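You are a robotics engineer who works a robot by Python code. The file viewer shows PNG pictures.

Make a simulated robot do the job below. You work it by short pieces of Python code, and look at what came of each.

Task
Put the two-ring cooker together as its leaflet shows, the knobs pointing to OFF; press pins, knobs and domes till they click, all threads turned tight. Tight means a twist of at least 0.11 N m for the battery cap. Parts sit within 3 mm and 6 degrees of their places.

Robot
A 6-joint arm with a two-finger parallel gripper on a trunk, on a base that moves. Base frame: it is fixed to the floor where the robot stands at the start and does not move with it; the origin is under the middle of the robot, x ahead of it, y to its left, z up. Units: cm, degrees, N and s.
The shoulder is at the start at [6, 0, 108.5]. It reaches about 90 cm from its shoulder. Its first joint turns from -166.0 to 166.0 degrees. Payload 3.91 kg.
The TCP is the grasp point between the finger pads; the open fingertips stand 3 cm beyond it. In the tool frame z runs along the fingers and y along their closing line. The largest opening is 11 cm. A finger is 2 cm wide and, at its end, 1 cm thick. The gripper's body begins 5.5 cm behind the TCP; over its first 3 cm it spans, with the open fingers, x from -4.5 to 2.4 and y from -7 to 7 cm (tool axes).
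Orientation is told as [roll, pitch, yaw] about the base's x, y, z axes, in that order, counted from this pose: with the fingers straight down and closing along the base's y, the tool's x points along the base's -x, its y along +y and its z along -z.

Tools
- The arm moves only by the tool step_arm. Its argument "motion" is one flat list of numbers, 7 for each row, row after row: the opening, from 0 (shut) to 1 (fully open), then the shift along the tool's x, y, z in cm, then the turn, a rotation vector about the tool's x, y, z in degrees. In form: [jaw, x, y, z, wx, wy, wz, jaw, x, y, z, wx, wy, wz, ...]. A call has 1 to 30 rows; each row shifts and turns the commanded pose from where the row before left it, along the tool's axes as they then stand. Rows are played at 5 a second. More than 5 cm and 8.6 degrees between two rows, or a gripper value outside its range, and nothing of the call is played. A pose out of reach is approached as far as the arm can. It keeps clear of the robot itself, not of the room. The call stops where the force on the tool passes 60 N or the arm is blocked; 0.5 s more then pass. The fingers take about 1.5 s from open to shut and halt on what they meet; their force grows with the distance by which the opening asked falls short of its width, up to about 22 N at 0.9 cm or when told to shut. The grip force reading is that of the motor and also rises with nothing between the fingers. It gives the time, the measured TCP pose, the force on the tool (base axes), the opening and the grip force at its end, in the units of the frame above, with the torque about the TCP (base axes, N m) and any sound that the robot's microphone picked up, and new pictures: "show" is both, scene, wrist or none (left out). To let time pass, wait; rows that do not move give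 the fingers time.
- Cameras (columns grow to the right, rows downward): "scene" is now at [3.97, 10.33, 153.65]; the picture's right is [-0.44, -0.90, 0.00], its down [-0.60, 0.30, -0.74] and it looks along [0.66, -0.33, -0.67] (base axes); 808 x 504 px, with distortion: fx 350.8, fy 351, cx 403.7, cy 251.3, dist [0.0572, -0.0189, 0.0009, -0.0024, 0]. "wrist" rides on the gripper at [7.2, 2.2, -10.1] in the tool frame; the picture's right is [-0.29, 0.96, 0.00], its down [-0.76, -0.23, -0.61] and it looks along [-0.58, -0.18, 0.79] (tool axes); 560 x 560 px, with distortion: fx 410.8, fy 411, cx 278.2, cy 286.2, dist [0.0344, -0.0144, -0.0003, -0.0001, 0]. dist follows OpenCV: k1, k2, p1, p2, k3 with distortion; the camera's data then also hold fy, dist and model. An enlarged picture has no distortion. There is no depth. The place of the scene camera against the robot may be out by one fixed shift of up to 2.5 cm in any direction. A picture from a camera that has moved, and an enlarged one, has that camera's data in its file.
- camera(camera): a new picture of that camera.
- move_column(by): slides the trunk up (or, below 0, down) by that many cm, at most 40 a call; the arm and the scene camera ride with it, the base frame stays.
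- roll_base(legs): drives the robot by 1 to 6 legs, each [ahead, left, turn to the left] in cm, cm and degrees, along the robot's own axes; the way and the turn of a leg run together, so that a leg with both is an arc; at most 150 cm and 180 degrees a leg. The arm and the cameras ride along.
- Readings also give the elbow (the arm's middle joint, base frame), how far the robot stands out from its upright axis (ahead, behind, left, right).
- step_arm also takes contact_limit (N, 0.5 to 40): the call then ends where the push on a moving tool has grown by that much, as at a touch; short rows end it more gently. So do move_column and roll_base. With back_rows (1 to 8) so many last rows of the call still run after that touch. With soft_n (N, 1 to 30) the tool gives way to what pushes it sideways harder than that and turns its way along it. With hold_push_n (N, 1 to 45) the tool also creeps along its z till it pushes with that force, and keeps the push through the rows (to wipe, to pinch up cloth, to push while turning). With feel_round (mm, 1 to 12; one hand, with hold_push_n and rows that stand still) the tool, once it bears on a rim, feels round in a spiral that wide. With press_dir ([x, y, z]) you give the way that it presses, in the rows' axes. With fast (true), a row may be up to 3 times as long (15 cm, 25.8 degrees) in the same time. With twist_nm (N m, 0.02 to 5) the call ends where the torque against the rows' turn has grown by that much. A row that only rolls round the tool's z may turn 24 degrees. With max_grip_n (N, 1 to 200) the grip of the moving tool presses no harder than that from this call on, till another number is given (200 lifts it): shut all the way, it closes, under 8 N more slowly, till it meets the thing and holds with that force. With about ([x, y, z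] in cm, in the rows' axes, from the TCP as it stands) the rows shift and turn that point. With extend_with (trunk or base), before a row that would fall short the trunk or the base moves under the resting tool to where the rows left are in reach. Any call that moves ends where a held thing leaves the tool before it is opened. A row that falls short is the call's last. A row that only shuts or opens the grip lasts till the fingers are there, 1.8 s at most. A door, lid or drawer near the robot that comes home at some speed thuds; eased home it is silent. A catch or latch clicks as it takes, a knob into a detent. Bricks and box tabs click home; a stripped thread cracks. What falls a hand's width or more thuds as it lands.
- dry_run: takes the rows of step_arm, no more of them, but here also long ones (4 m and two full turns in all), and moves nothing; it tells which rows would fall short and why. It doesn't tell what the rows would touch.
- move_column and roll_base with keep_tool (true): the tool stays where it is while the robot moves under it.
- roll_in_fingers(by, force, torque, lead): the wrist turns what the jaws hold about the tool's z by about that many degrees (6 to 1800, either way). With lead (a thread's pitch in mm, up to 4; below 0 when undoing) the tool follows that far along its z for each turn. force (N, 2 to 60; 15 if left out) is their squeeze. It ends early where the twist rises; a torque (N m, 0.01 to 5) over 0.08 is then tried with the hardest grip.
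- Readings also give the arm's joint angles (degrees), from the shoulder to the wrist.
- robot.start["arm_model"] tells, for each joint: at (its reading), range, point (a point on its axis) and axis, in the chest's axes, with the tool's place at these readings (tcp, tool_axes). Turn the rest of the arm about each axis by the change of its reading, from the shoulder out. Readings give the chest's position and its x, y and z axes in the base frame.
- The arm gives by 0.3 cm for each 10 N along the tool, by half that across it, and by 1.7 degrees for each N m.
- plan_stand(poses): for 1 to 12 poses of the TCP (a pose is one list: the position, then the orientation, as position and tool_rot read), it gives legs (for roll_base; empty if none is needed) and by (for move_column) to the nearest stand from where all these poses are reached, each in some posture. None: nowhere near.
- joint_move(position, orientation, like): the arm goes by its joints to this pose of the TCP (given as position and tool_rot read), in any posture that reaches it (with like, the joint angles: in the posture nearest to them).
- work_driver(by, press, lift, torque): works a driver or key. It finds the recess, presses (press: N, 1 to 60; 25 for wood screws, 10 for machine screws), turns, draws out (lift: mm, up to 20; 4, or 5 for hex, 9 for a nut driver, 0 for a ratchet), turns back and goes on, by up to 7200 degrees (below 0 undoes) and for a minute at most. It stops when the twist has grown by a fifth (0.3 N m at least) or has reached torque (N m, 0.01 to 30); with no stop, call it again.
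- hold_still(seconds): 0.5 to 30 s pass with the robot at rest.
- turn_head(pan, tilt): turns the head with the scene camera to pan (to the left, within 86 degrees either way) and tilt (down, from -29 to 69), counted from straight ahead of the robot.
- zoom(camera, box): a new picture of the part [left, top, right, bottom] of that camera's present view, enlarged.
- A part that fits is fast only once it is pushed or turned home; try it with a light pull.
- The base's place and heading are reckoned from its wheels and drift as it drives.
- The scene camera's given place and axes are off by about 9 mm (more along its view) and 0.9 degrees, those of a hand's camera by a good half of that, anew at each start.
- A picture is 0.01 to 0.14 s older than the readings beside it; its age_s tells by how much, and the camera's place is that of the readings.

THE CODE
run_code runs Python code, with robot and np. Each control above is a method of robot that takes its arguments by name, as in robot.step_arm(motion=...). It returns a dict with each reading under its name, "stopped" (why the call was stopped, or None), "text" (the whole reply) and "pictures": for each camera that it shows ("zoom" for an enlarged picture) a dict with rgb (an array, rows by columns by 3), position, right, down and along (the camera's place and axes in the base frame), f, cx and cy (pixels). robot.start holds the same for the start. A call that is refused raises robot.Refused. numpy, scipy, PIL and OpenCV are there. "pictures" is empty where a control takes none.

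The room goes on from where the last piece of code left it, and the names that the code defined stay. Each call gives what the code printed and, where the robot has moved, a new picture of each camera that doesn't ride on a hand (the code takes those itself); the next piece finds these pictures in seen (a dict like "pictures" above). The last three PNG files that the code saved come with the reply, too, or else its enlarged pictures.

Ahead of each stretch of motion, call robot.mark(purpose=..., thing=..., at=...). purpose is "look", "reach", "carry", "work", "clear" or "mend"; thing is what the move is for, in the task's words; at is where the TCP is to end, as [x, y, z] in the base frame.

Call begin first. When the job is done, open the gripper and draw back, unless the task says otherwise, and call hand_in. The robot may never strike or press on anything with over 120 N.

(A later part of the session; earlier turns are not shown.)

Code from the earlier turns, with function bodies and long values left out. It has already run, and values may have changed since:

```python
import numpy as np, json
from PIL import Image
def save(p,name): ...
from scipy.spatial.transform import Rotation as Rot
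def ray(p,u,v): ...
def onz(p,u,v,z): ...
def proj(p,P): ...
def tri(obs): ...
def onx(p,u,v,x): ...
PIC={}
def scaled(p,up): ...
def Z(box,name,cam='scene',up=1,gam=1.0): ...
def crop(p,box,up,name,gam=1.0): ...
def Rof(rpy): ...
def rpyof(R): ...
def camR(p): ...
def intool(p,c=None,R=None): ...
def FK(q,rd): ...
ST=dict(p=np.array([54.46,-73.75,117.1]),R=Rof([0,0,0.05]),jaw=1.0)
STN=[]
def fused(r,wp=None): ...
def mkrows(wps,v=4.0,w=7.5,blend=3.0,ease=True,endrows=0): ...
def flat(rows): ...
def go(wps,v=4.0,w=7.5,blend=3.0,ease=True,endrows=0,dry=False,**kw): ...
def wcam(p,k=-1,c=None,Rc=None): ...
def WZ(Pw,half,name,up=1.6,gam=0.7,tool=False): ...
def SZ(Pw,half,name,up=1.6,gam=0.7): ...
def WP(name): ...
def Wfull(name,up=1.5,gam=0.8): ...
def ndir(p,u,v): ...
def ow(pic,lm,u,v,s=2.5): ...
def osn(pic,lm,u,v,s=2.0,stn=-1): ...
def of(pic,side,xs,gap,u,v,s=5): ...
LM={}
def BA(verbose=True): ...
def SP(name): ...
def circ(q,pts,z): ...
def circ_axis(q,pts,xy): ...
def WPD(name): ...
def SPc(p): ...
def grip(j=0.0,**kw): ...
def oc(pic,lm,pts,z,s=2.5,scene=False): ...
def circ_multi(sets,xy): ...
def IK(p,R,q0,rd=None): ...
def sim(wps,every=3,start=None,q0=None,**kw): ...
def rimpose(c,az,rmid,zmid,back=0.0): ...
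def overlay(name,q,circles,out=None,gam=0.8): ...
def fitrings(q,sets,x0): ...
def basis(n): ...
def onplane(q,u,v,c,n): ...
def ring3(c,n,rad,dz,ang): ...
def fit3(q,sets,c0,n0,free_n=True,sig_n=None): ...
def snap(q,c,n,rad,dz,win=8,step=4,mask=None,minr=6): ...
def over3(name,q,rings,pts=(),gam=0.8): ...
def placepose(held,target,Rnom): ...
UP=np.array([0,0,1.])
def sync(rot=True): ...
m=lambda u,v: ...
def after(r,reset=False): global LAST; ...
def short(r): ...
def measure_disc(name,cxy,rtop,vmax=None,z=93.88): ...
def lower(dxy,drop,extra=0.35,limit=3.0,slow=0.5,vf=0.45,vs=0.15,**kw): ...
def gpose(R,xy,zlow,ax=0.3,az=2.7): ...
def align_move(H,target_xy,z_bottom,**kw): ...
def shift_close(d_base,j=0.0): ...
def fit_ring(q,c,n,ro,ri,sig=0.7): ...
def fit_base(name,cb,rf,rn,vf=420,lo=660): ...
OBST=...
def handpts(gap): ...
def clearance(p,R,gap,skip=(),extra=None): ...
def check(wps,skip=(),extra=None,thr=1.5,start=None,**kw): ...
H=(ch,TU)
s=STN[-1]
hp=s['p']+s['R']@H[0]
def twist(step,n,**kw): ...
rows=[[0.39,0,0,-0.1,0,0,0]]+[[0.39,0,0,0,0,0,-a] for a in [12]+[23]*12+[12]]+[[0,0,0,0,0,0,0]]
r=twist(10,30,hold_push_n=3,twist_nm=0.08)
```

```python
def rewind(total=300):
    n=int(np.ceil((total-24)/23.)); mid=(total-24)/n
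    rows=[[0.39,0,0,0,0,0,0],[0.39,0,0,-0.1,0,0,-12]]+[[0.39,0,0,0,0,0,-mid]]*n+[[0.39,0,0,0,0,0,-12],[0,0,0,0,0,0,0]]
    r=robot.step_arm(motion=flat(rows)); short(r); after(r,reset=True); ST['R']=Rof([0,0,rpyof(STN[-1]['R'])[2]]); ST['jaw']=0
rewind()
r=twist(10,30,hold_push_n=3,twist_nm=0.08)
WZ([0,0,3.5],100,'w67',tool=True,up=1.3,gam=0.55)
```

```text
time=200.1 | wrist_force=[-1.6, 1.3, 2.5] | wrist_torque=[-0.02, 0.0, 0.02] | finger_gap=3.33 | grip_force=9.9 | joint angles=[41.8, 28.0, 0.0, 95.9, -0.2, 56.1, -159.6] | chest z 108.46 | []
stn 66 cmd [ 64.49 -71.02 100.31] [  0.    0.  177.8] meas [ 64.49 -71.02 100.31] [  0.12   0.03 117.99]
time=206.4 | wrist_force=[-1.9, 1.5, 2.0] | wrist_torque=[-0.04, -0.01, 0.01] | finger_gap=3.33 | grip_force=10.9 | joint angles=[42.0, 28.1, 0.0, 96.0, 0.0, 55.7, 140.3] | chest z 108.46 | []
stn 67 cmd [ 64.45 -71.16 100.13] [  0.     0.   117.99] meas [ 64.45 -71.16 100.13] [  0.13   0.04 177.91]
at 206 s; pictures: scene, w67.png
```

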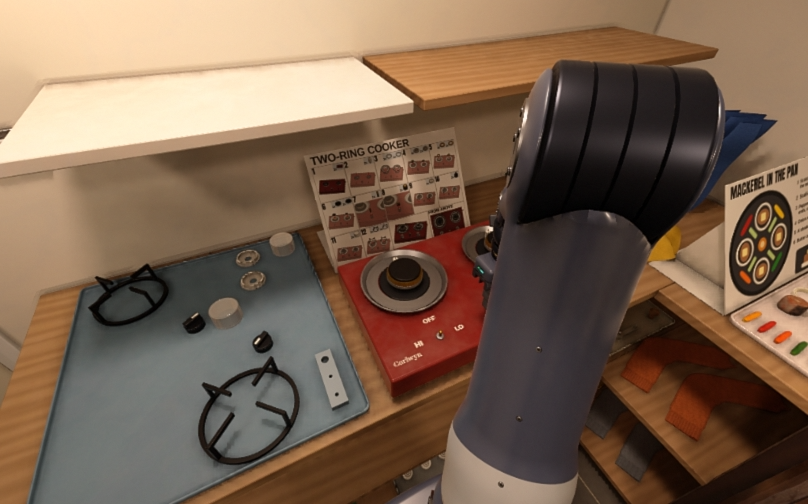

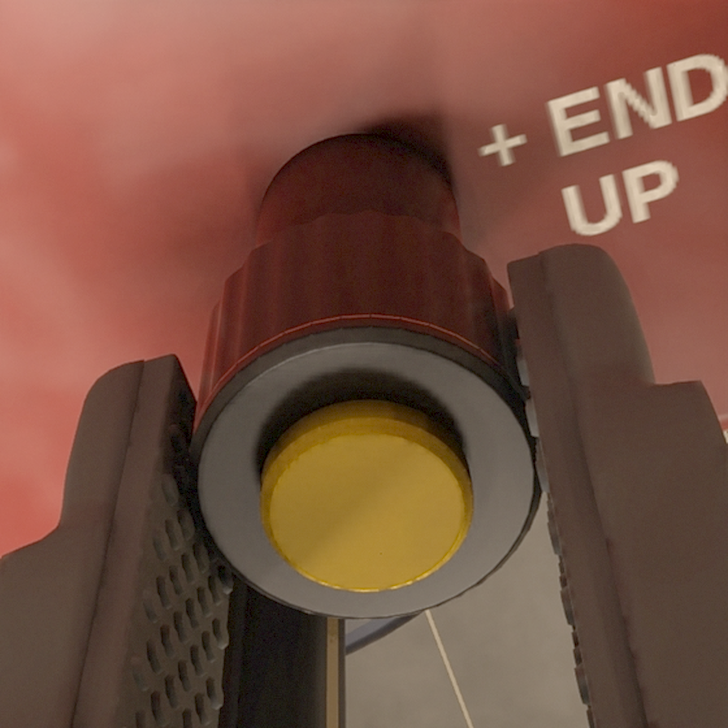

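```python
rewind()
r=twist(10,30,hold_push_n=3,twist_nm=0.08)
WZ([0,0,3.5],100,'w69',tool=True,up=1.3,gam=0.55)
```

```text
time=211.0 | wrist_force=[0.8, -1.0, 0.6] | wrist_torque=[-0.01, -0.02, -0.02] | finger_gap=3.34 | grip_force=9.7 | joint angles=[41.8, 28.1, 0.0, 96.1, -0.3, 55.7, -159.6] | chest z 108.46 | []
stn 68 cmd [ 64.44 -71.08 100.17] [  0.     0.   177.91] meas [ 64.44 -71.08 100.17] [  0.11   0.12 117.99]
time=215.0 | wrist_force=[-0.4, 0.8, 0.9] | wrist_torque=[-0.04, 0.01, -0.09] | finger_gap=3.34 | grip_force=10.7 | joint angles=[42.0, 28.4, 0.0, 95.8, 0.1, 55.8, 2.7] | chest z 108.46 | ['stopped in row 18: the torque grew by the amount asked; the commanded pose is now the measured one']
stn 69 cmd [ 64.5  -71.17  99.99] [  0.     0.   117.99] meas [ 64.5  -71.17  99.99] [  0.1    0.07 -44.61]
at 215 s; pictures: scene, w69.png
```

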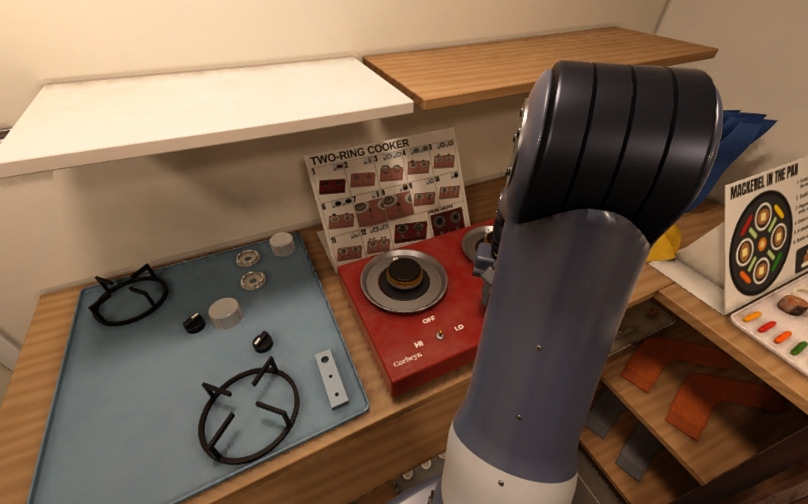

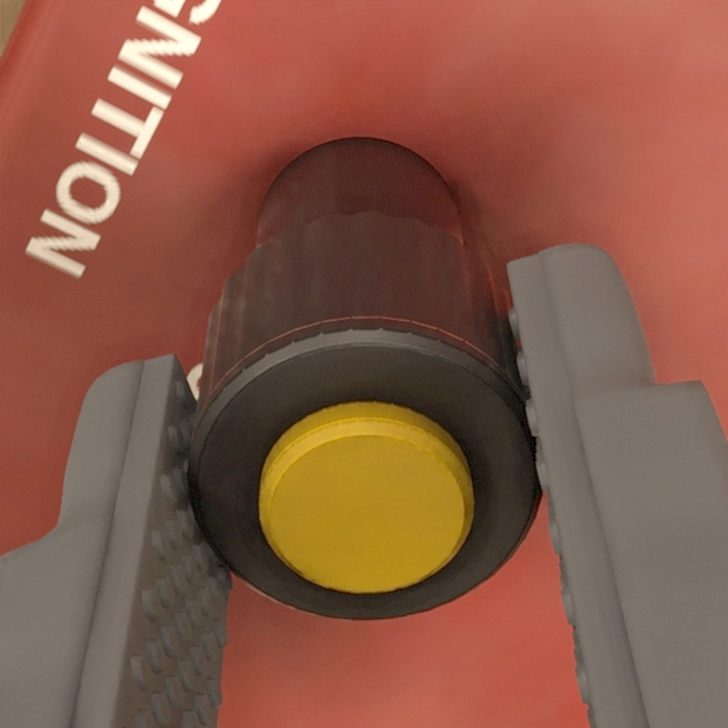

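```python
r=twist(1.5,20,twist_nm=0.08,max_grip_n=200)
print(r['text'])
```

```text
time=215.9 | wrist_force=[-1.7, 1.1, 1.1] | wrist_torque=[0.04, 0.02, -0.13] | finger_gap=3.28 | grip_force=21.4 | joint angles=[42.0, 28.4, 0.0, 95.8, 0.1, 55.8, 3.9] | chest z 108.46 | ['stopped in row 3: the torque grew by the amount asked; the commanded pose is now the measured one']
stn 70 cmd [ 64.5  -71.12  99.99] [  0.     0.   -44.61] meas [ 64.5  -71.12  99.99] [ -0.     0.1  -45.79]
time: 215.9
position: [64.5, -71.12, 100.07]
tool_rot: [0.0, 0.1, -45.7]
wrist_force: [-1.7, 1.1, 1.1]
wrist_torque: [0.04, 0.02, -0.13]
finger_gap: 3.28
grip_force: 21.4
joint angles: [42.0, 28.4, 0.0, 95.8, 0.1, 55.8, 3.9]
elbow: [45.24, -53.58, 141.96]
joints allow a turn about the tool's z of: [170.0, -170.0]
trunk travel left (down, up): [-52.5, 6.5]
robot x, y, heading: [28.15, -43.78, 0.1]
stands out: [42.1, 29.6, 29.6, 33.0]
chest position: [28.17, -43.95, 108.46]
chest axes: [[1.0, 0.002, -0.0003], [-0.002, 1.0, 0.0001], [0.0003, -0.0001, 1.0]]
head pan, tilt: [-26.4, 42.4]
stopped in row 3: the torque grew by the amount asked; the commanded pose is now the measured one
at 216 s; pictures: scene
```

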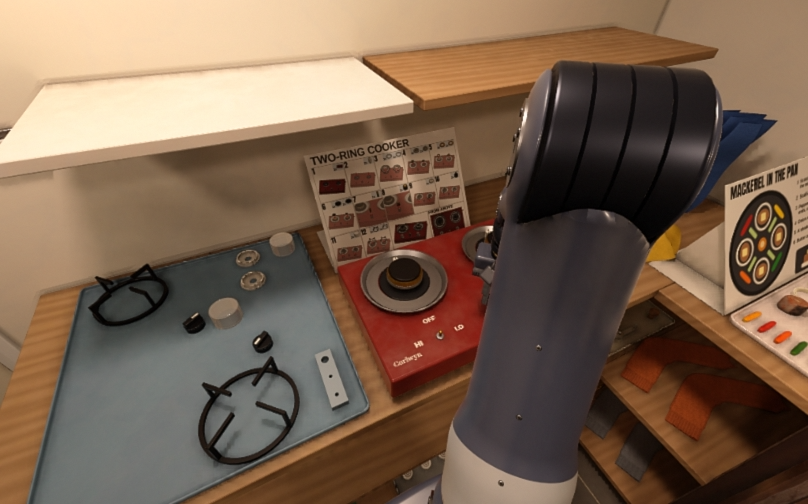

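```python
r=robot.step_arm(motion=[0,0,0,0,0,0,0.5, 0,0,0,0,0,0,0.5, 0,0,0,0,0,0,0]); short(r); T=[r['wrist_torque'][2]]
ST['R']=ST['R']@Rot.from_rotvec([0,0,np.radians(1.0)]).as_matrix()
for i in range(2):
    r=robot.hold_still(seconds=0.5); T.append(r['wrist_torque'][2]); short(r)
after(r); print(T,np.mean(T))
print('unloaded z torque',np.mean([s['r']['wrist_torque'][2] for s in STN[:62]]),np.std([s['r']['wrist_torque'][2] for s in STN[:62]]))
```

```text
time=216.5 | wrist_force=[-1.1, 0.7, 1.0] | wrist_torque=[-0.03, 0.0, 0.12] | finger_gap=3.28 | grip_force=21.7 | joint angles=[42.0, 28.4, 0.0, 95.8, 0.0, 55.8, 4.2] | chest z 108.46 | []
time=217.0 | wrist_force=[-1.2, 0.5, 0.4] | wrist_torque=[0.0, 0.01, 0.12] | finger_gap=3.28 | grip_force=20.9 | joint angles=[42.0, 28.5, 0.0, 95.8, 0.0, 55.8, 4.2] | chest z 108.46 | ['mean force: [-1.38, 0.33, 0.62]']
time=217.5 | wrist_force=[-1.3, 0.3, 1.2] | wrist_torque=[-0.02, -0.03, 0.1] | finger_gap=3.28 | grip_force=20.9 | joint angles=[42.0, 28.5, 0.0, 95.8, 0.0, 55.8, 4.2] | chest z 108.46 | ['mean force: [-1.62, 0.22, 1.01]']
stn 71 cmd [ 64.5  -71.12  99.99] [  0.     0.   -46.79] meas [ 64.53 -71.18 100.02] [ -0.01   0.04 -46.13]
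[0.12, 0.12, 0.1] 0.11333333333333333
unloaded z torque -0.0032258064516129032 0.019900899116370555
at 218 s; pictures: scene
```

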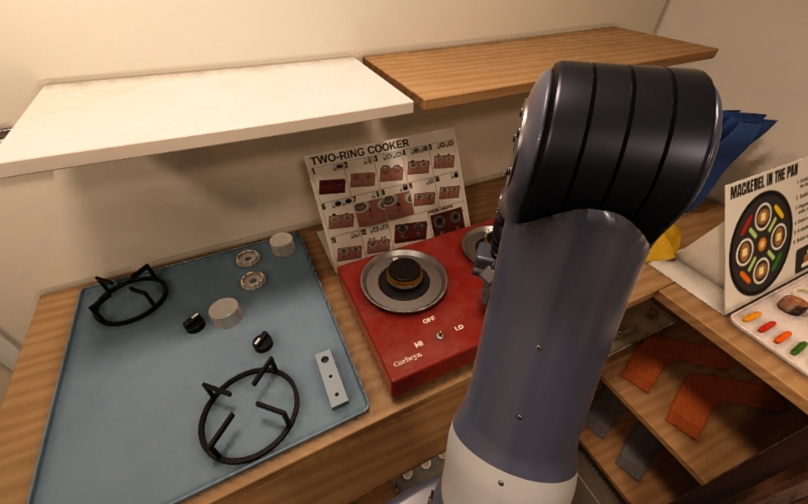

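```python
def nudge(a):
    r=robot.step_arm(motion=[0,0,0,0,0,0,a/2, 0,0,0,0,0,0,a/2, 0,0,0,0,0,0,0]); short(r); T=[r['wrist_torque'][2]]
    ST['R']=ST['R']@Rot.from_rotvec([0,0,np.radians(a)]).as_matrix()
    r=robot.hold_still(seconds=0.5); T.append(r['wrist_torque'][2]); short(r); after(r); print(T); return np.mean(T)
nudge(0.6)
```

```text
time=218.2 | wrist_force=[-1.4, 0.5, -0.2] | wrist_torque=[-0.01, -0.02, 0.15] | finger_gap=3.28 | grip_force=21.4 | joint angles=[42.0, 28.5, 0.0, 95.8, 0.0, 55.8, 4.8] | chest z 108.46 | []
time=218.7 | wrist_force=[-1.8, 0.7, 0.5] | wrist_torque=[0.0, 0.04, 0.09] | finger_gap=3.28 | grip_force=21.0 | joint angles=[42.0, 28.5, 0.0, 95.8, 0.0, 55.8, 4.9] | chest z 108.46 | ['mean force: [-1.26, 0.54, 0.76]']
stn 72 cmd [ 64.5  -71.12  99.99] [  0.     0.   -47.39] meas [ 64.5  -71.15  99.97] [  0.01   0.08 -46.78]
[0.15, 0.09]
at 219 s; pictures: scene
```

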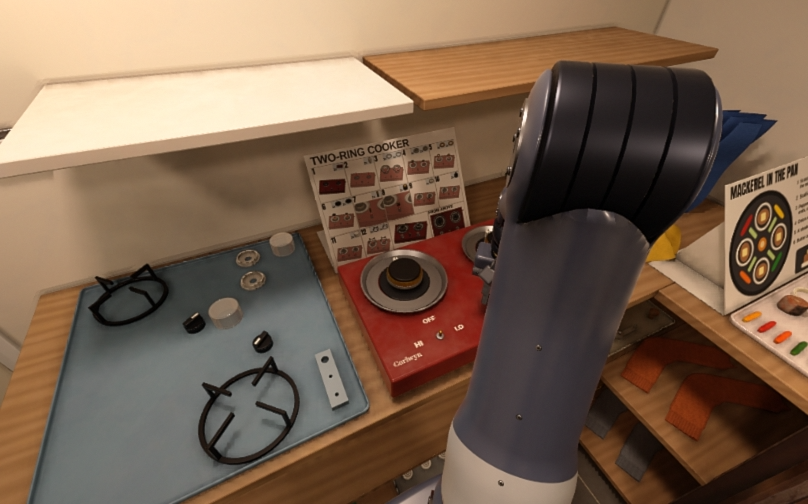

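```python
r=robot.step_arm(motion=[0,0,0,0,0,0,2]*3+[0,0,0,0,0,0,0]); short(r); T=[r['wrist_torque'][2]]
ST['R']=ST['R']@Rot.from_rotvec([0,0,np.radians(6)]).as_matrix()
r=robot.hold_still(seconds=0.5); T.append(r['wrist_torque'][2]); short(r); after(r); print(T)
WZ([0,0,3.5],100,'w73',tool=True,up=1.3,gam=0.55)
```

```text
time=219.8 | wrist_force=[0.6, -0.8, 1.5] | wrist_torque=[-0.01, -0.03, 0.17] | finger_gap=3.28 | grip_force=21.4 | joint angles=[42.0, 28.4, 0.0, 95.9, 0.1, 55.7, 10.7] | chest z 108.46 | []
time=220.3 | wrist_force=[1.2, -0.7, 1.0] | wrist_torque=[-0.03, -0.03, 0.14] | finger_gap=3.28 | grip_force=20.7 | joint angles=[42.0, 28.4, 0.0, 95.9, 0.1, 55.7, 10.7] | chest z 108.46 | ['mean force: [0.93, -0.59, 1.21]']
stn 73 cmd [ 64.5  -71.12  99.99] [  0.     0.   -53.39] meas [ 64.49 -71.21 100.01] [  0.     0.02 -52.65]
[0.17, 0.14]
at 220 s; pictures: scene, w73.png
```

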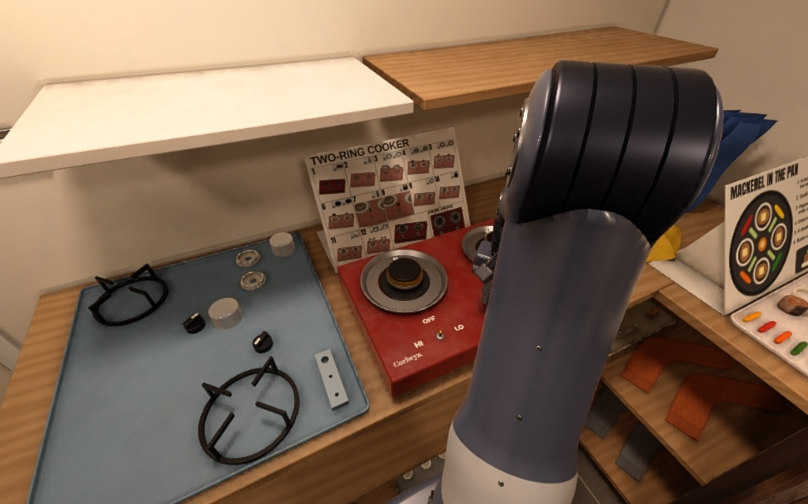

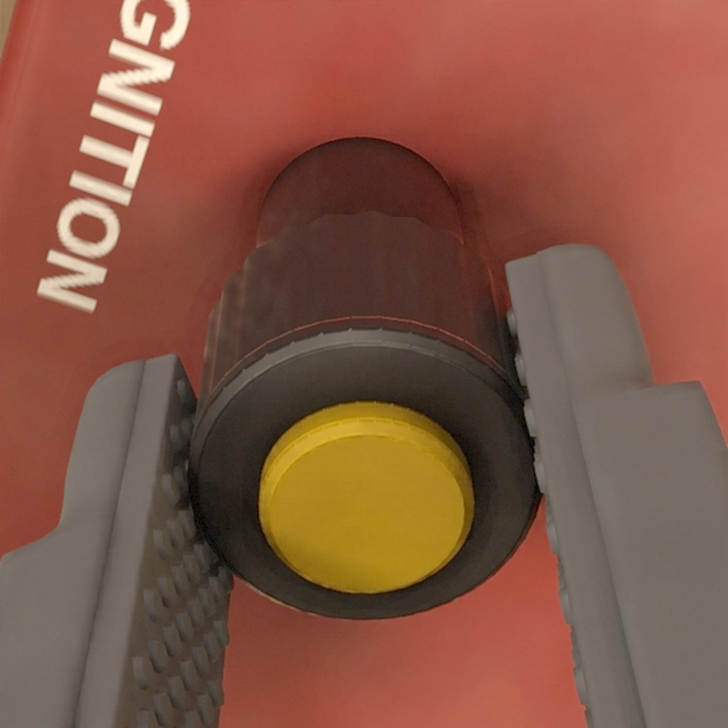

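```python
robot.mark(purpose='clear',thing='battery cap',at=list(map(float,ST['p']+[0,0,3.5])))
r=grip(0.41); after(r)
ST['R']=Rof([0,0,rpyof(STN[-1]['R'])[2]]); sync(False)
OBST['tube']=(64.46,-71.1,1.75,99.3)
b=np.array([103.65,-27.8]); Rt=Rof([0,-17,10]); pg=gpose(Rt,b,86.85,ax=0.45,az=2.7)
p0=ST['p'].copy()
path=[(p0+[0,0,3.6],None,.41),([72,-60,104],Rof([0,-4,-35]),.5),([92,-34,98],Rof([0,-16,6]),.6),(pg+[-0.6,-0.1,4.5],Rt,.6),(pg+[0,0,1.0],Rt,.6)]
check(path,v=3.8,blend=2.5,skip=('table','bezN')); q_=sim(path,v=3.8,blend=2.5,every=5)
```

```text
time=220.8 | wrist_force=[0.6, -0.2, -0.2] | wrist_torque=[-0.02, -0.02, 0.01] | finger_gap=4.51 | grip_force=0.0 | joint angles=[42.0, 28.4, 0.0, 96.0, 0.1, 55.7, 11.2] | chest z 108.46 | ['mean force: [0.58, -0.16, 0.54]']
stn 74 cmd [ 64.5  -71.12  99.99] [  0.     0.   -53.39] meas [ 64.44 -71.09  99.93] [  0.06   0.18 -53.23]
('finger', 'tube') 0.49 at 0 / 54 [ 64.44 -71.09 100.56]
('finger', 'burL') 1.23 at 22 / 54 [ 78.85 -51.09 101.94]
0 [ 64.44 -71.08 101.83] [42. 26. 95.  0. 59. 11.] wrist [ 64.44 -71.08 122.33] err 0.00
5 [ 74.13 -57.23 103.36] [18. 25. 95. -1. 56. 13.] wrist [ 72.45 -56.4  123.77] err 0.00
10 [ 85.56 -42.37  99.93] [-2. 37. 83. -1. 48. 10.] wrist [ 81.23 -42.16 119.97] err 0.00
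15 [ 98.97 -30.07  95.73] [-12.  59.  50.  -1.  54.   4.] wrist [ 93.16 -30.95 115.37] err 0.00
18 [103.3  -27.86  91.01] [-13.  71.  35.  -1.  57.   4.] wrist [ 97.39 -28.9  110.62] err 0.00
rows 19 max step 11.12841443669791
at 221 s; pictures: scene
```

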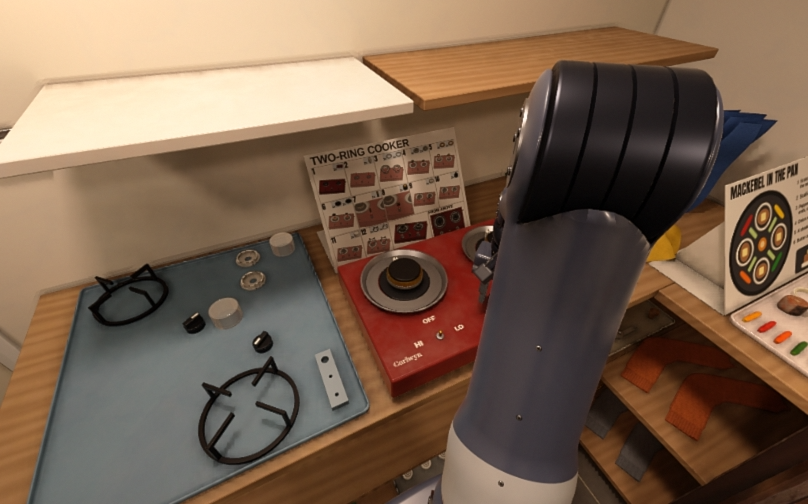

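```python
path=[(p0+[0,0,3.8],None,.41),([71,-57,104.3],Rof([0,-4,-35]),.5),([92,-33,98.5],Rof([0,-16,6]),.6),(pg+[-0.6,-0.1,4.5],Rt,.6),(pg+[0,0,1.0],Rt,.6)]
robot.mark(purpose='reach',thing='knob guard ring',at=list(map(float,pg)))
r=go(path,v=3.8,blend=2.5)
WZ([0.7,0,3.7],125,'w75',tool=True,up=2.0,gam=0.7)
```

```text
time=226.0 | wrist_force=[-0.1, 0.1, -0.6] | wrist_torque=[0.0, 0.01, -0.03] | finger_gap=6.64 | grip_force=0.1 | joint angles=[-13.2, 71.0, 0.0, 35.2, -1.3, 56.8, 3.6] | chest z 108.46 | []
stn 75 cmd [103.3  -27.86  91.01] [ -0. -17.  10.] meas [103.2  -27.93  91.08] [ -0.18 -16.79  10.23]
at 226 s; pictures: scene, w75.png
```

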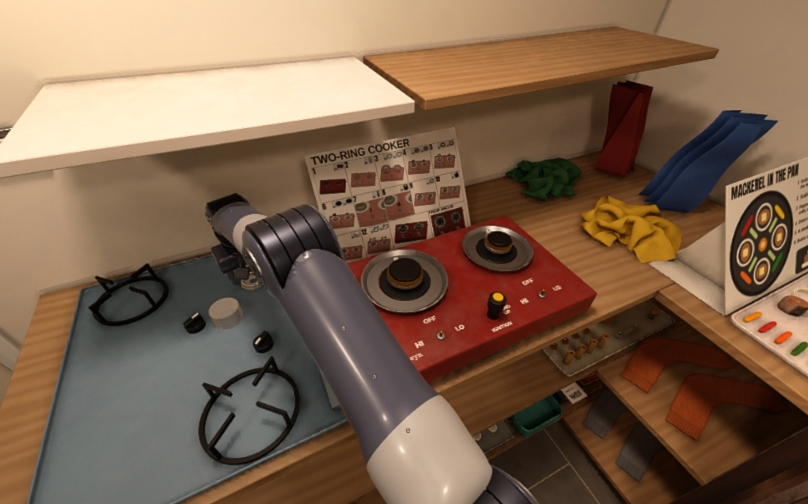

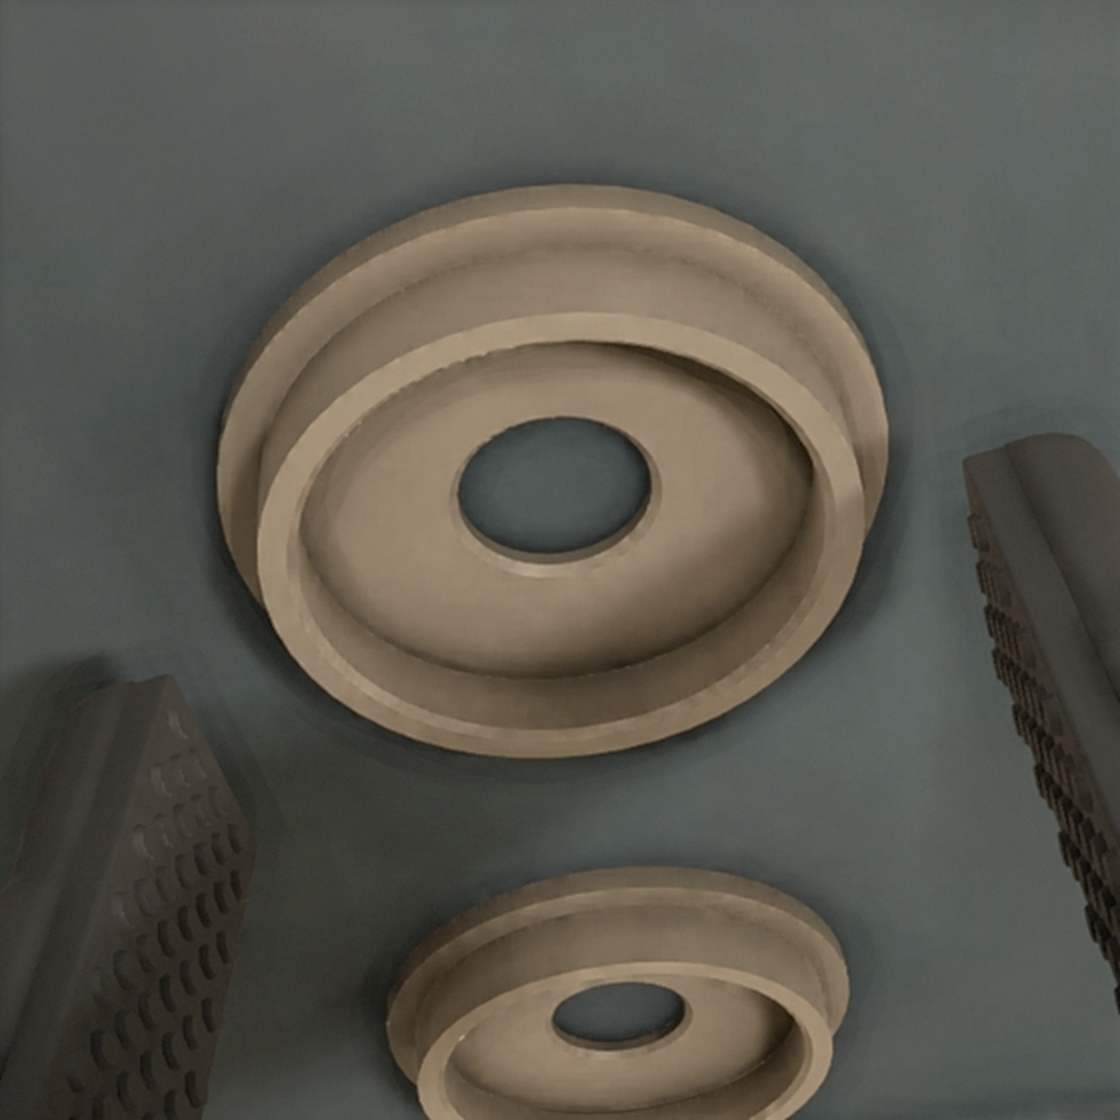

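```python
import inspect
Image.fromarray((255*(PIC['w75']['rgb']/255.)**0.7).astype(np.uint8)).save('w75.png')
```

```text
at 226 s; pictures: w75.png
```

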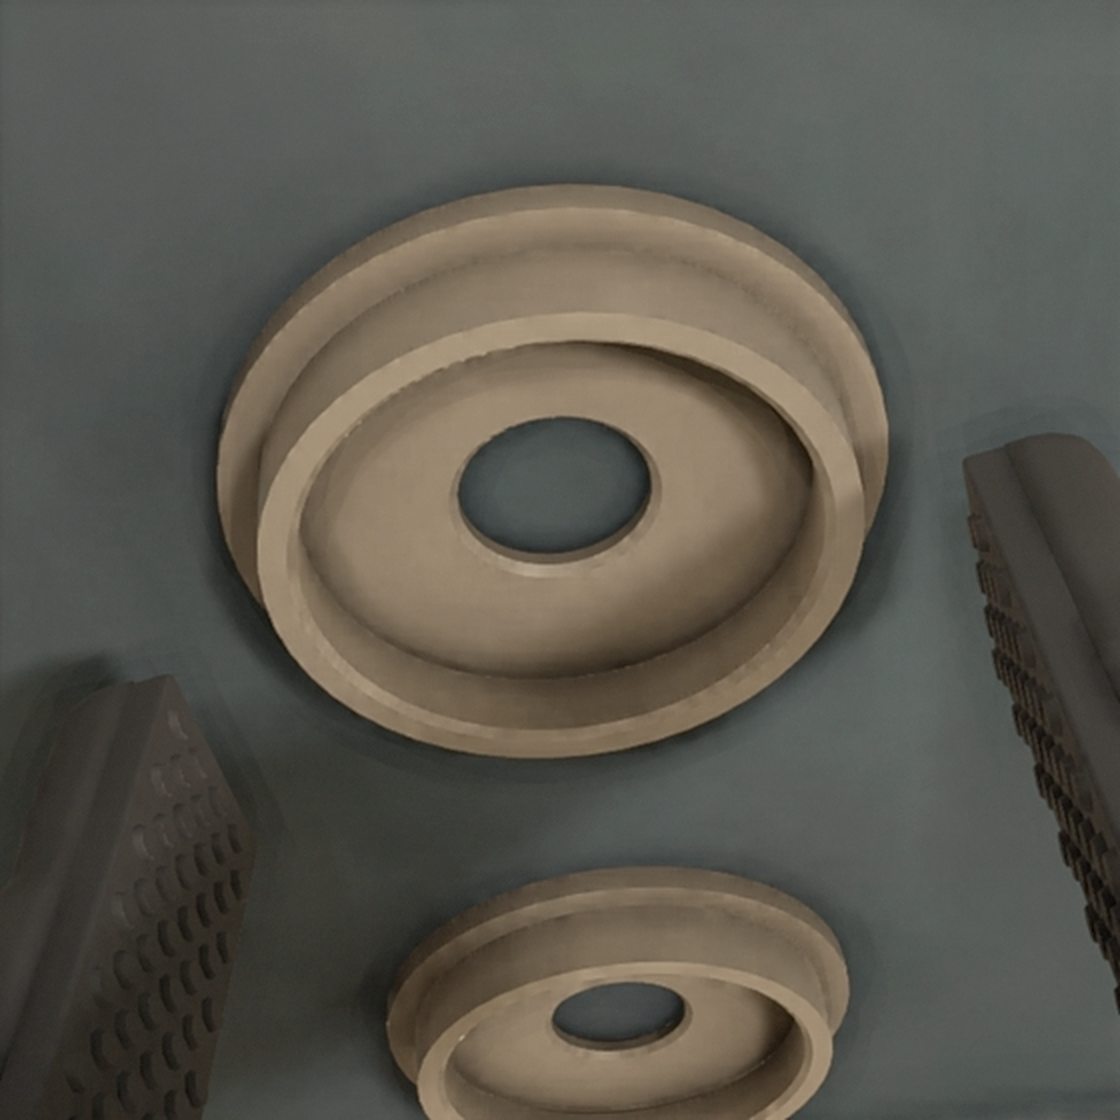

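```python
q=WP('w75')
wt=[(257,555),(864,525),(575,312),(545,759),(360,378),(760,358),(350,710),(760,688)]
fb=[(570,183),(400,222),(270,318),(740,222),(850,330)]
ho=[(458,495),(651,487),(560,417),(550,553)]
for zf in (86.3,86.4,86.5):
    c,r,e=circ(q,fb,zf); print('flange bottom',c,r,e)
    c2,r2,e2=circ(q,ho,zf); print('hole',c2,r2,e2)
    for h in (1.0,1.1,1.2,1.3):
        print('  top',circ(q,wt,zf+h))
fF=[(650,866),(480,903),(800,905),(388,1015),(849,985)]
print('far',circ(q,fF,86.4))
print(circ(q,[(553,1020),(685,1010),(620,982),(620,1040)],86.4))
```

```text
flange bottom [103.54 -27.87  86.3 ] 2.880168398503751 0.01700861178898405
hole [103.74 -27.84  86.3 ] 0.8411520741104435 0.037112145455772905
  top (array([103.71, -27.87,  87.3 ]), np.float64(2.6216010859358567), np.float64(0.01477490647492008))
  top (array([103.61, -27.87,  87.4 ]), np.float64(2.5988752754251867), np.float64(0.014646827594232192))
  top (array([103.51, -27.87,  87.5 ]), np.float64(2.576149464917772), np.float64(0.014518748716286112))
  top (array([103.41, -27.87,  87.6 ]), np.float64(2.5534236544122733), np.float64(0.014390669839861925))
flange bottom [103.45 -27.87  86.4 ] 2.857192829382352 0.016872931341921138
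hole [103.65 -27.84  86.4 ] 0.8344420679835928 0.036816095876109234
  top (array([103.61, -27.87,  87.4 ]), np.float64(2.598875275423437), np.float64(0.014646827593049583))
  top (array([103.51, -27.87,  87.5 ]), np.float64(2.576149464917772), np.float64(0.014518748716286112))
  top (array([103.41, -27.87,  87.6 ]), np.float64(2.553423654411917), np.float64(0.014390669839722037))
  top (array([103.32, -27.86,  87.7 ]), np.float64(2.5306978439040706), np.float64(0.014262590962330624))
flange bottom [103.36 -27.87  86.5 ] 2.834217260265207 0.01673725089528677
hole [103.56 -27.84  86.5 ] 0.8277320618480787 0.036520046287083385
  top (array([103.51, -27.87,  87.5 ]), np.float64(2.576149464917772), np.float64(0.014518748716286112))
  top (array([103.41, -27.87,  87.6 ]), np.float64(2.5534236544122733), np.float64(0.014390669839861925))
  top (array([103.32, -27.86,  87.7 ]), np.float64(2.5306978439040706), np.float64(0.014262590962330624))
  top (array([103.22, -27.86,  87.8 ]), np.float64(2.507972033396355), np.float64(0.014134512083835649))
far (array([112.48, -27.93,  86.4 ]), np.float64(2.9518647629139334), np.float64(0.05783431066574485))
(array([112.68, -27.93,  86.4 ]), np.float64(0.7885340934369849), np.float64(0.08747685127792304))
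at 226 s; pictures: none, as the robot has not moved
```

```python
cB=np.array([103.5,-27.87,86.4]); s=STN[-1]
pgm=gpose(s['R'],cB[:2],86.87,ax=0.45); d=pgm-s['p']; print(pgm,d)
pg=ST['p']+d
Hb=(s['R'].T@(cB-pgm), s['R'].T@UP); print(Hb)
OBST['bezN']=(103.5,-27.87,2.9,87.5); OBST['bezF']=(112.5,-27.93,2.9,87.5)
for yaw in (10,0,-10):
    pp,Rp=placepose(Hb,[64.66,-58.57,96.0],Rof([0,-17,yaw]))
    path=[(pg+[0,0,3],None,0),(pg+[-6,-5,13],None,0),(pp+[3,3,3.5],Rp,0),(pp+[0,0,1.2],Rp,0),(pp,Rp,0)]
    print(yaw,pp); sim(path,start=(pg,ST['R']),v=4.5)
check(path,start=(pg,ST['R'],0),skip=('bezN',),gap=5.2,thr=3)
```

```text
[103.15 -27.92  90.03] [-0.04  0.   -1.05]
(array([0.71, 0.  , 3.58]), array([-0.29, -0.  , -0.96]))
10 [ 64.31 -58.62  99.63]
0 [103.22 -27.89  92.14] [-13.  70.  35.  -1.  57.   4.] wrist [ 97.31 -28.93 111.74] err 0.00
3 [ 97.47 -32.65 102.04] [-10.  51.  54.   0.  58.   0.] wrist [ 91.57 -33.69 121.64] err 0.00
6 [ 87.36 -40.39 103.02] [-3. 35. 81.  3. 47. -9.] wrist [ 81.47 -41.4  122.63] err 0.00
9 [ 76.86 -48.36 103.08] [  9.  21. 101.   8.  41. -24.] wrist [ 71.   -49.36 122.69] err 0.00
12 [ 66.6  -56.37 102.49] [ 27.  12. 115.  15.  40. -48.] wrist [ 60.76 -57.34 122.11] err 0.00
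14 [ 64.31 -58.62  99.63] [ 33.  15. 118.  20.  36. -58.] wrist [ 58.47 -59.59 119.26] err 0.00
rows 15 max step 9.51760429177532
0 [ 64.31 -58.56  99.63]
0 [103.22 -27.89  92.14] [-13.  70.  35.  -1.  57.   4.] wrist [ 97.31 -28.93 111.74] err 0.00
3 [ 97.48 -32.65 102.03] [-10.  51.  54.   0.  58.   0.] wrist [ 91.57 -33.69 121.64] err 0.00
6 [ 87.36 -40.36 103.02] [-3. 35. 81.  1. 47. -4.] wrist [ 81.43 -41.04 122.63] err 0.00
9 [ 76.86 -48.32 103.08] [  8.  21. 102.   5.  41. -14.] wrist [ 70.92 -48.62 122.7 ] err 0.00
12 [ 66.6  -56.31 102.49] [ 25.  11. 116.  11.  38. -33.] wrist [ 60.67 -56.25 122.11] err 0.00
14 [ 64.31 -58.56  99.63] [ 31.  14. 119.  16.  33. -44.] wrist [ 58.39 -58.5  119.26] err 0.00
rows 15 max step 9.543266847630441
-10 [ 64.32 -58.5   99.63]
0 [103.22 -27.89  92.14] [-13.  70.  35.  -1.  57.   4.] wrist [ 97.32 -28.93 111.74] err 0.00
3 [ 97.48 -32.64 102.03] [-10.  51.  54.   0.  58.   0.] wrist [ 91.58 -33.68 121.63] err 0.00
6 [ 87.37 -40.34 103.02] [-4. 35. 81. -0. 47.  1.] wrist [ 81.41 -40.68 122.63] err 0.00
9 [ 76.86 -48.28 103.08] [  6.  21. 102.   1.  40.  -3.] wrist [ 70.93 -47.87 122.7 ] err 0.00
12 [ 66.6  -56.25 102.49] [ 23.  11. 116.   6.  37. -18.] wrist [ 60.78 -55.16 122.11] err 0.00
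14 [ 64.32 -58.5   99.63] [ 29.  13. 120.  11.  31. -28.] wrist [ 58.5  -57.42 119.26] err 0.00
rows 15 max step 9.550298838167556
('wrist', 'shelf') 0.06 at 14 / 46 [ 94.48 -34.96 102.97]
('finger', 'table') 1.06 at 0 / 46 [103.26 -27.86  90.62]
('finger', 'spL') 2.17 at 45 / 46 [ 64.32 -58.5   99.63]
('finger', 'cooker') 2.86 at 45 / 46 [ 64.32 -58.5   99.63]
at 226 s; pictures: none, as the robot has not moved
```

```python
dd=ST['R'].T@d
r=robot.step_arm(motion=flat([[0.56,*(dd*0.7),0,0,0],[0.53,*(dd*0.3),0,0,0],[0,0,0,0,0,0,0]])); ST['p']=ST['p']+d; ST['jaw']=0; short(r); after(r)
WZ(cB+[0,0,0.6],140,'w76',up=1.6)
```

```text
time=227.7 | wrist_force=[0.2, -0.7, 1.0] | wrist_torque=[-0.02, -0.04, 0.0] | finger_gap=5.02 | grip_force=21.5 | joint angles=[-13.1, 71.7, 0.0, 35.7, -0.7, 55.5, 3.3] | chest z 108.46 | []
stn 76 cmd [103.26 -27.86  89.96] [ -0. -17.  10.] meas [103.15 -27.9   90.13] [  0.24 -17.05  10.2 ]
at 228 s; pictures: scene, w76.png
```

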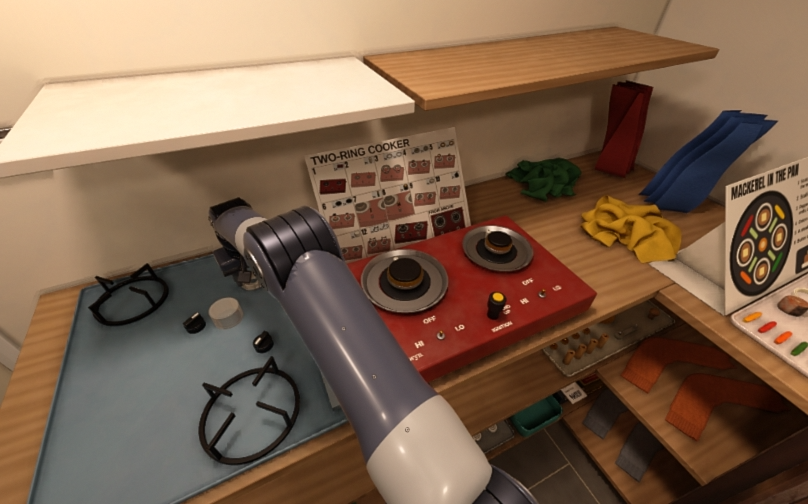

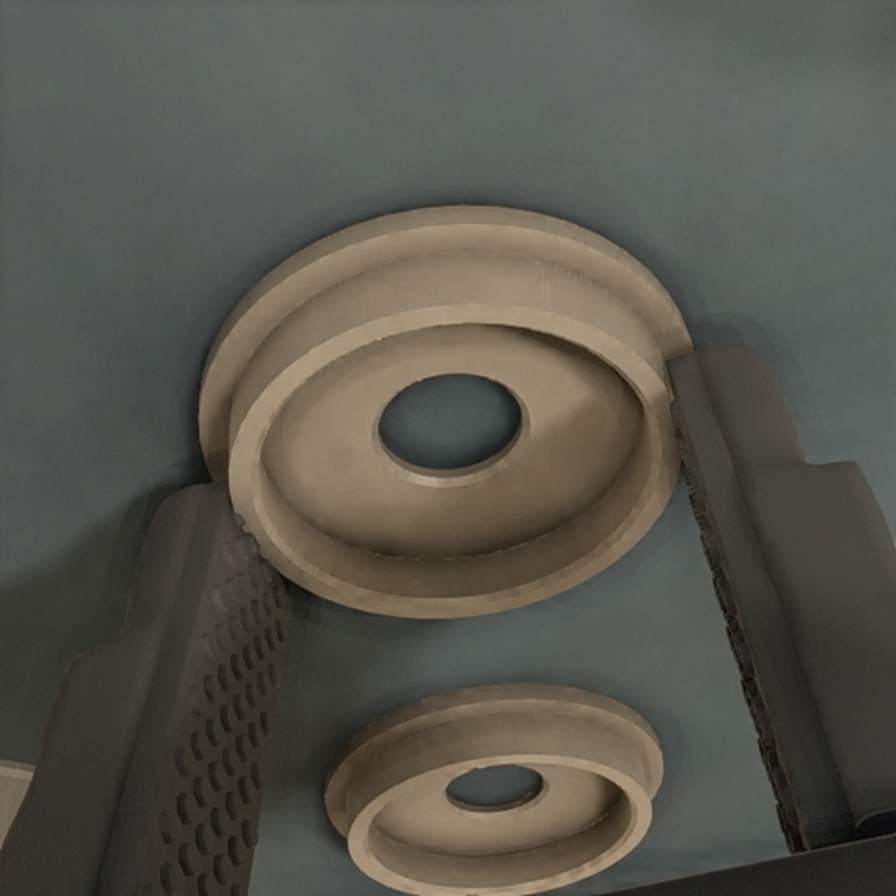

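```python
q=intool(PIC['w76'])
wt=[(229,470),(670,430),(460,303),(440,618),(300,356),(600,335),(320,592),(590,570)]
fb=[(460,205),(330,235),(600,228),(222,340),(678,318)]
c,n,e1,e2=fit3(q,[(wt,2.57,1.1),(fb,2.87,0)],Hb[0],Hb[1],sig_n=2); print(c,n,e1,e2)
Hb=(c,n)
pp,Rp=placepose(Hb,[64.66,-58.57,95.75],Rof([0,-17,0])); print(pp,rpyof(Rp))
p0=ST['p'].copy()
path=[(p0+[0,0,2.5],None,0),([94,-35,98.5],None,0),([85,-42,100.7],None,0),(pp+[2,1.6,1.5],Rp,0),(pp+[0,0,0.8],Rp,0),(pp,Rp,0)]
ex=np.array([c+n*dz+2.9*(np.cos(a)*basis(n)[0]+np.sin(a)*basis(n)[1]) for a in np.linspace(0,6.28,16) for dz in (0,)])
check(path,skip=('bezN',),gap=5.1,extra=ex,thr=2.5,v=4.5)
```

```text
[ 0.75 -0.01  3.62] [-0.29  0.   -0.96] 0.1136211474440092 0.04941862626620249
[ 64.33 -58.56  99.43] [  0.14 -16.93  -0.04]
('held', 'table') 0.62 at 0 / 38 [103.26 -27.86  90.71]
('finger', 'table') 1.15 at 0 / 38 [103.26 -27.86  90.71]
('held', 'spL') 1.81 at 34 / 38 [ 66.1  -57.15 100.8 ]
('finger', 'spL') 2.0 at 37 / 38 [ 64.33 -58.56  99.43]
('held', 'cooker') 2.15 at 37 / 38 [ 64.33 -58.56  99.43]
('held', 'trayL') 2.35 at 23 / 38 [ 78.94 -46.86 100.78]
at 228 s; pictures: none, as the robot has not moved
```

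```python
robot.mark(purpose='carry',thing='knob guard ring',at=[64.33,-58.56,97.3])
r=go(path,v=4.5,blend=2.5,endrows=1); del OBST['bezN']
WZ(Hb[0]+Hb[1]*0.0,150,'w77',up=1.8,tool=True)
```

```text
time=231.5 | wrist_force=[0.2, 0.2, 0.1] | wrist_torque=[0.01, 0.02, 0.0] | finger_gap=5.02 | grip_force=21.7 | joint angles=[31.2, 14.6, 0.0, 119.0, 16.0, 33.2, -43.6] | chest z 108.45 | []
stn 77 cmd [ 64.33 -58.56  99.43] [  0.14 -16.93  -0.04] meas [ 64.4  -58.65  99.48] [  0.04 -16.51   0.14]
at 232 s; pictures: scene, w77.png
```

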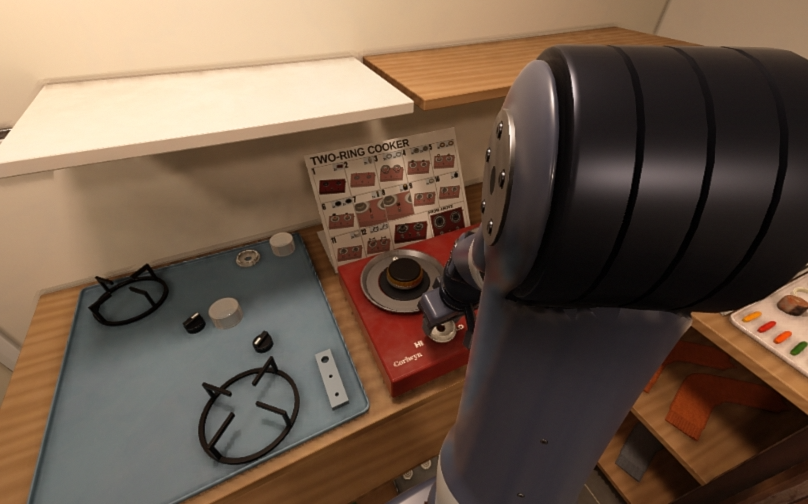

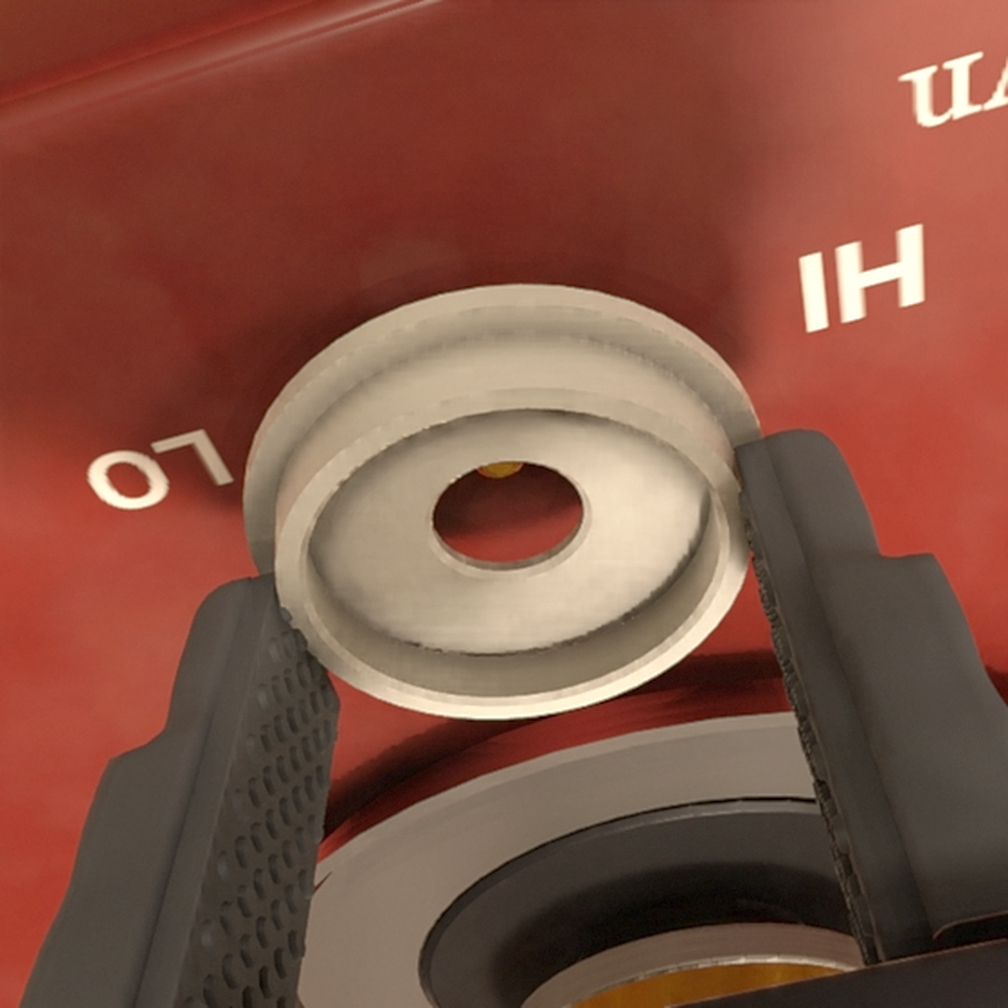

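```python
q=intool(PIC['w77']); qw=WP('w77'); s=STN[-1]
c,n=Hb
for win in (8,5):
    a=snap(q,c,n,2.87,0,win=win,mask=lambda u,v:v<410+ (700-u)*0.2 and u<750)
    b=snap(q,c,n,2.57,1.1,win=win,mask=lambda u,v:v>600 and 340<u<740)
    c,n,e1,e2=fit3(q,[(a,2.87,0),(b,2.57,1.1)],c,n,sig_n=2); print(c,n,e1,e2,len(a),len(b))
hole=[(433,520),(584,510),(510,563)]
print('ring world',s['p']+s['R']@c, s['R']@n)
cw=s['p']+s['R']@c
print([np.linalg.norm(onz(qw,u,v,cw[2])[:2]-cw[:2]).round(2) for u,v in hole],[onz(qw,u,v,cw[2]) for u,v in hole])
print('spindle',onz(qw,500,463,95.3),onz(qw,500,478,95.3),onz(qw,478,467,95.3),onz(qw,523,463,95.3))
over3('w77',q,[(c,n,2.87,0),(c,n,2.57,1.1),(c,n,0.83,0),(s['R'].T@(LM['spL']-s['p']),s['R'].T@UP,0.3,0)],a+b)
```

```text
[0.87 0.03 3.36] [-0.29 -0.   -0.96] 0.02456817953829571 0.007297071369425244 37 31
[0.87 0.03 3.37] [-0.29 -0.   -0.96] 0.023982654183820173 0.007708539219341428 37 32
ring world [ 64.53 -58.61  96.01] [ 0.01 -0.    1.  ]
[np.float64(0.85), np.float64(0.92), np.float64(0.99)] [array([ 64.5 , -59.46,  96.01]), array([ 64.97, -57.8 ,  96.01]), array([ 65.49, -58.83,  96.01])]
spindle [ 64.59 -58.63  95.3 ] [ 64.81 -58.69  95.3 ] [ 64.56 -58.88  95.3 ] [ 64.68 -58.37  95.3 ]
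at 232 s; pictures: w77.png
```

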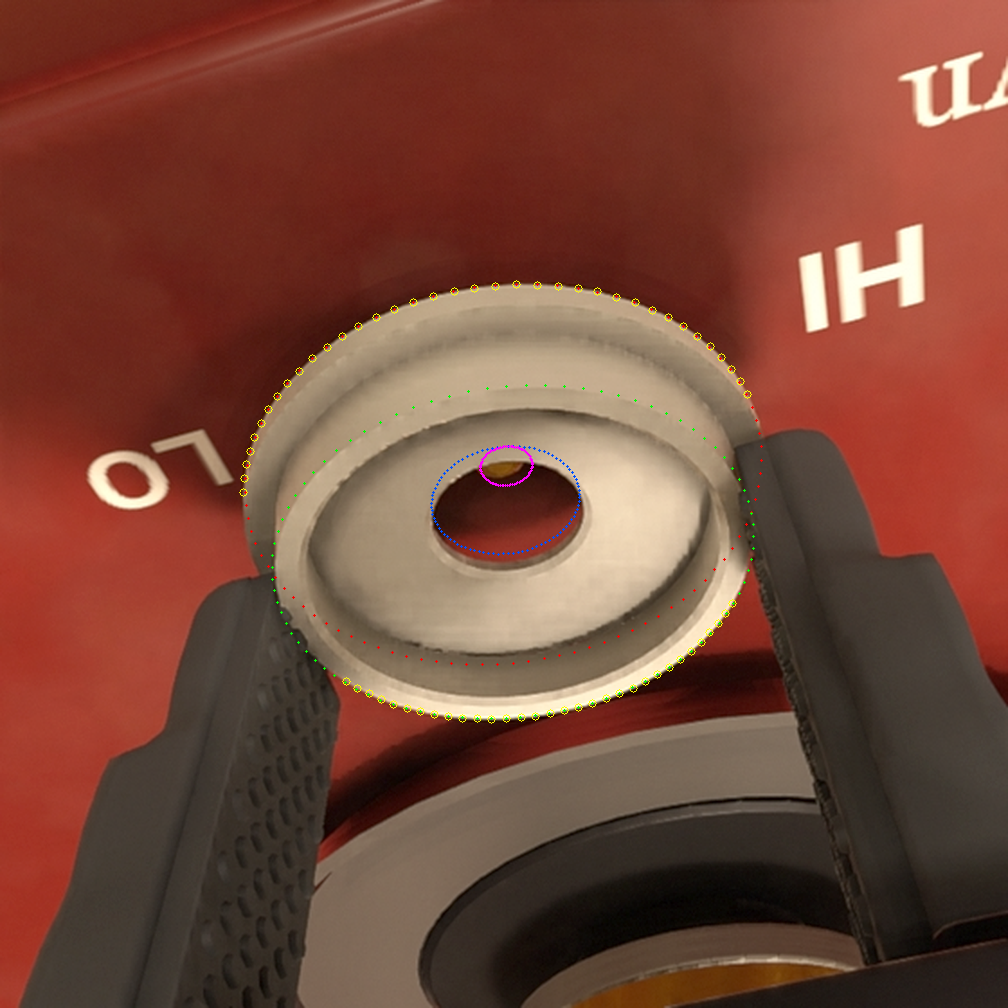

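```python
r=go([(ST['p']+[0,0,-1.55],None,0)],v=0.6,endrows=0)
WZ(Hb[0],150,'w78',up=1.8,tool=True)
WZ(Hb[0],45,'w78b',up=1.8,tool=True)
```

```text
time=232.6 | wrist_force=[0.6, 0.7, 1.0] | wrist_torque=[0.03, -0.03, -0.03] | finger_gap=5.02 | grip_force=21.9 | joint angles=[31.3, 16.9, 0.0, 119.9, 17.5, 30.1, -45.5] | chest z 108.45 | []
stn 78 cmd [ 64.33 -58.56  97.88] [  0.14 -16.93  -0.04] meas [ 64.4  -58.65  97.93] [  0.08 -16.55   0.18]
at 233 s; pictures: scene, w78.png, w78b.png
```

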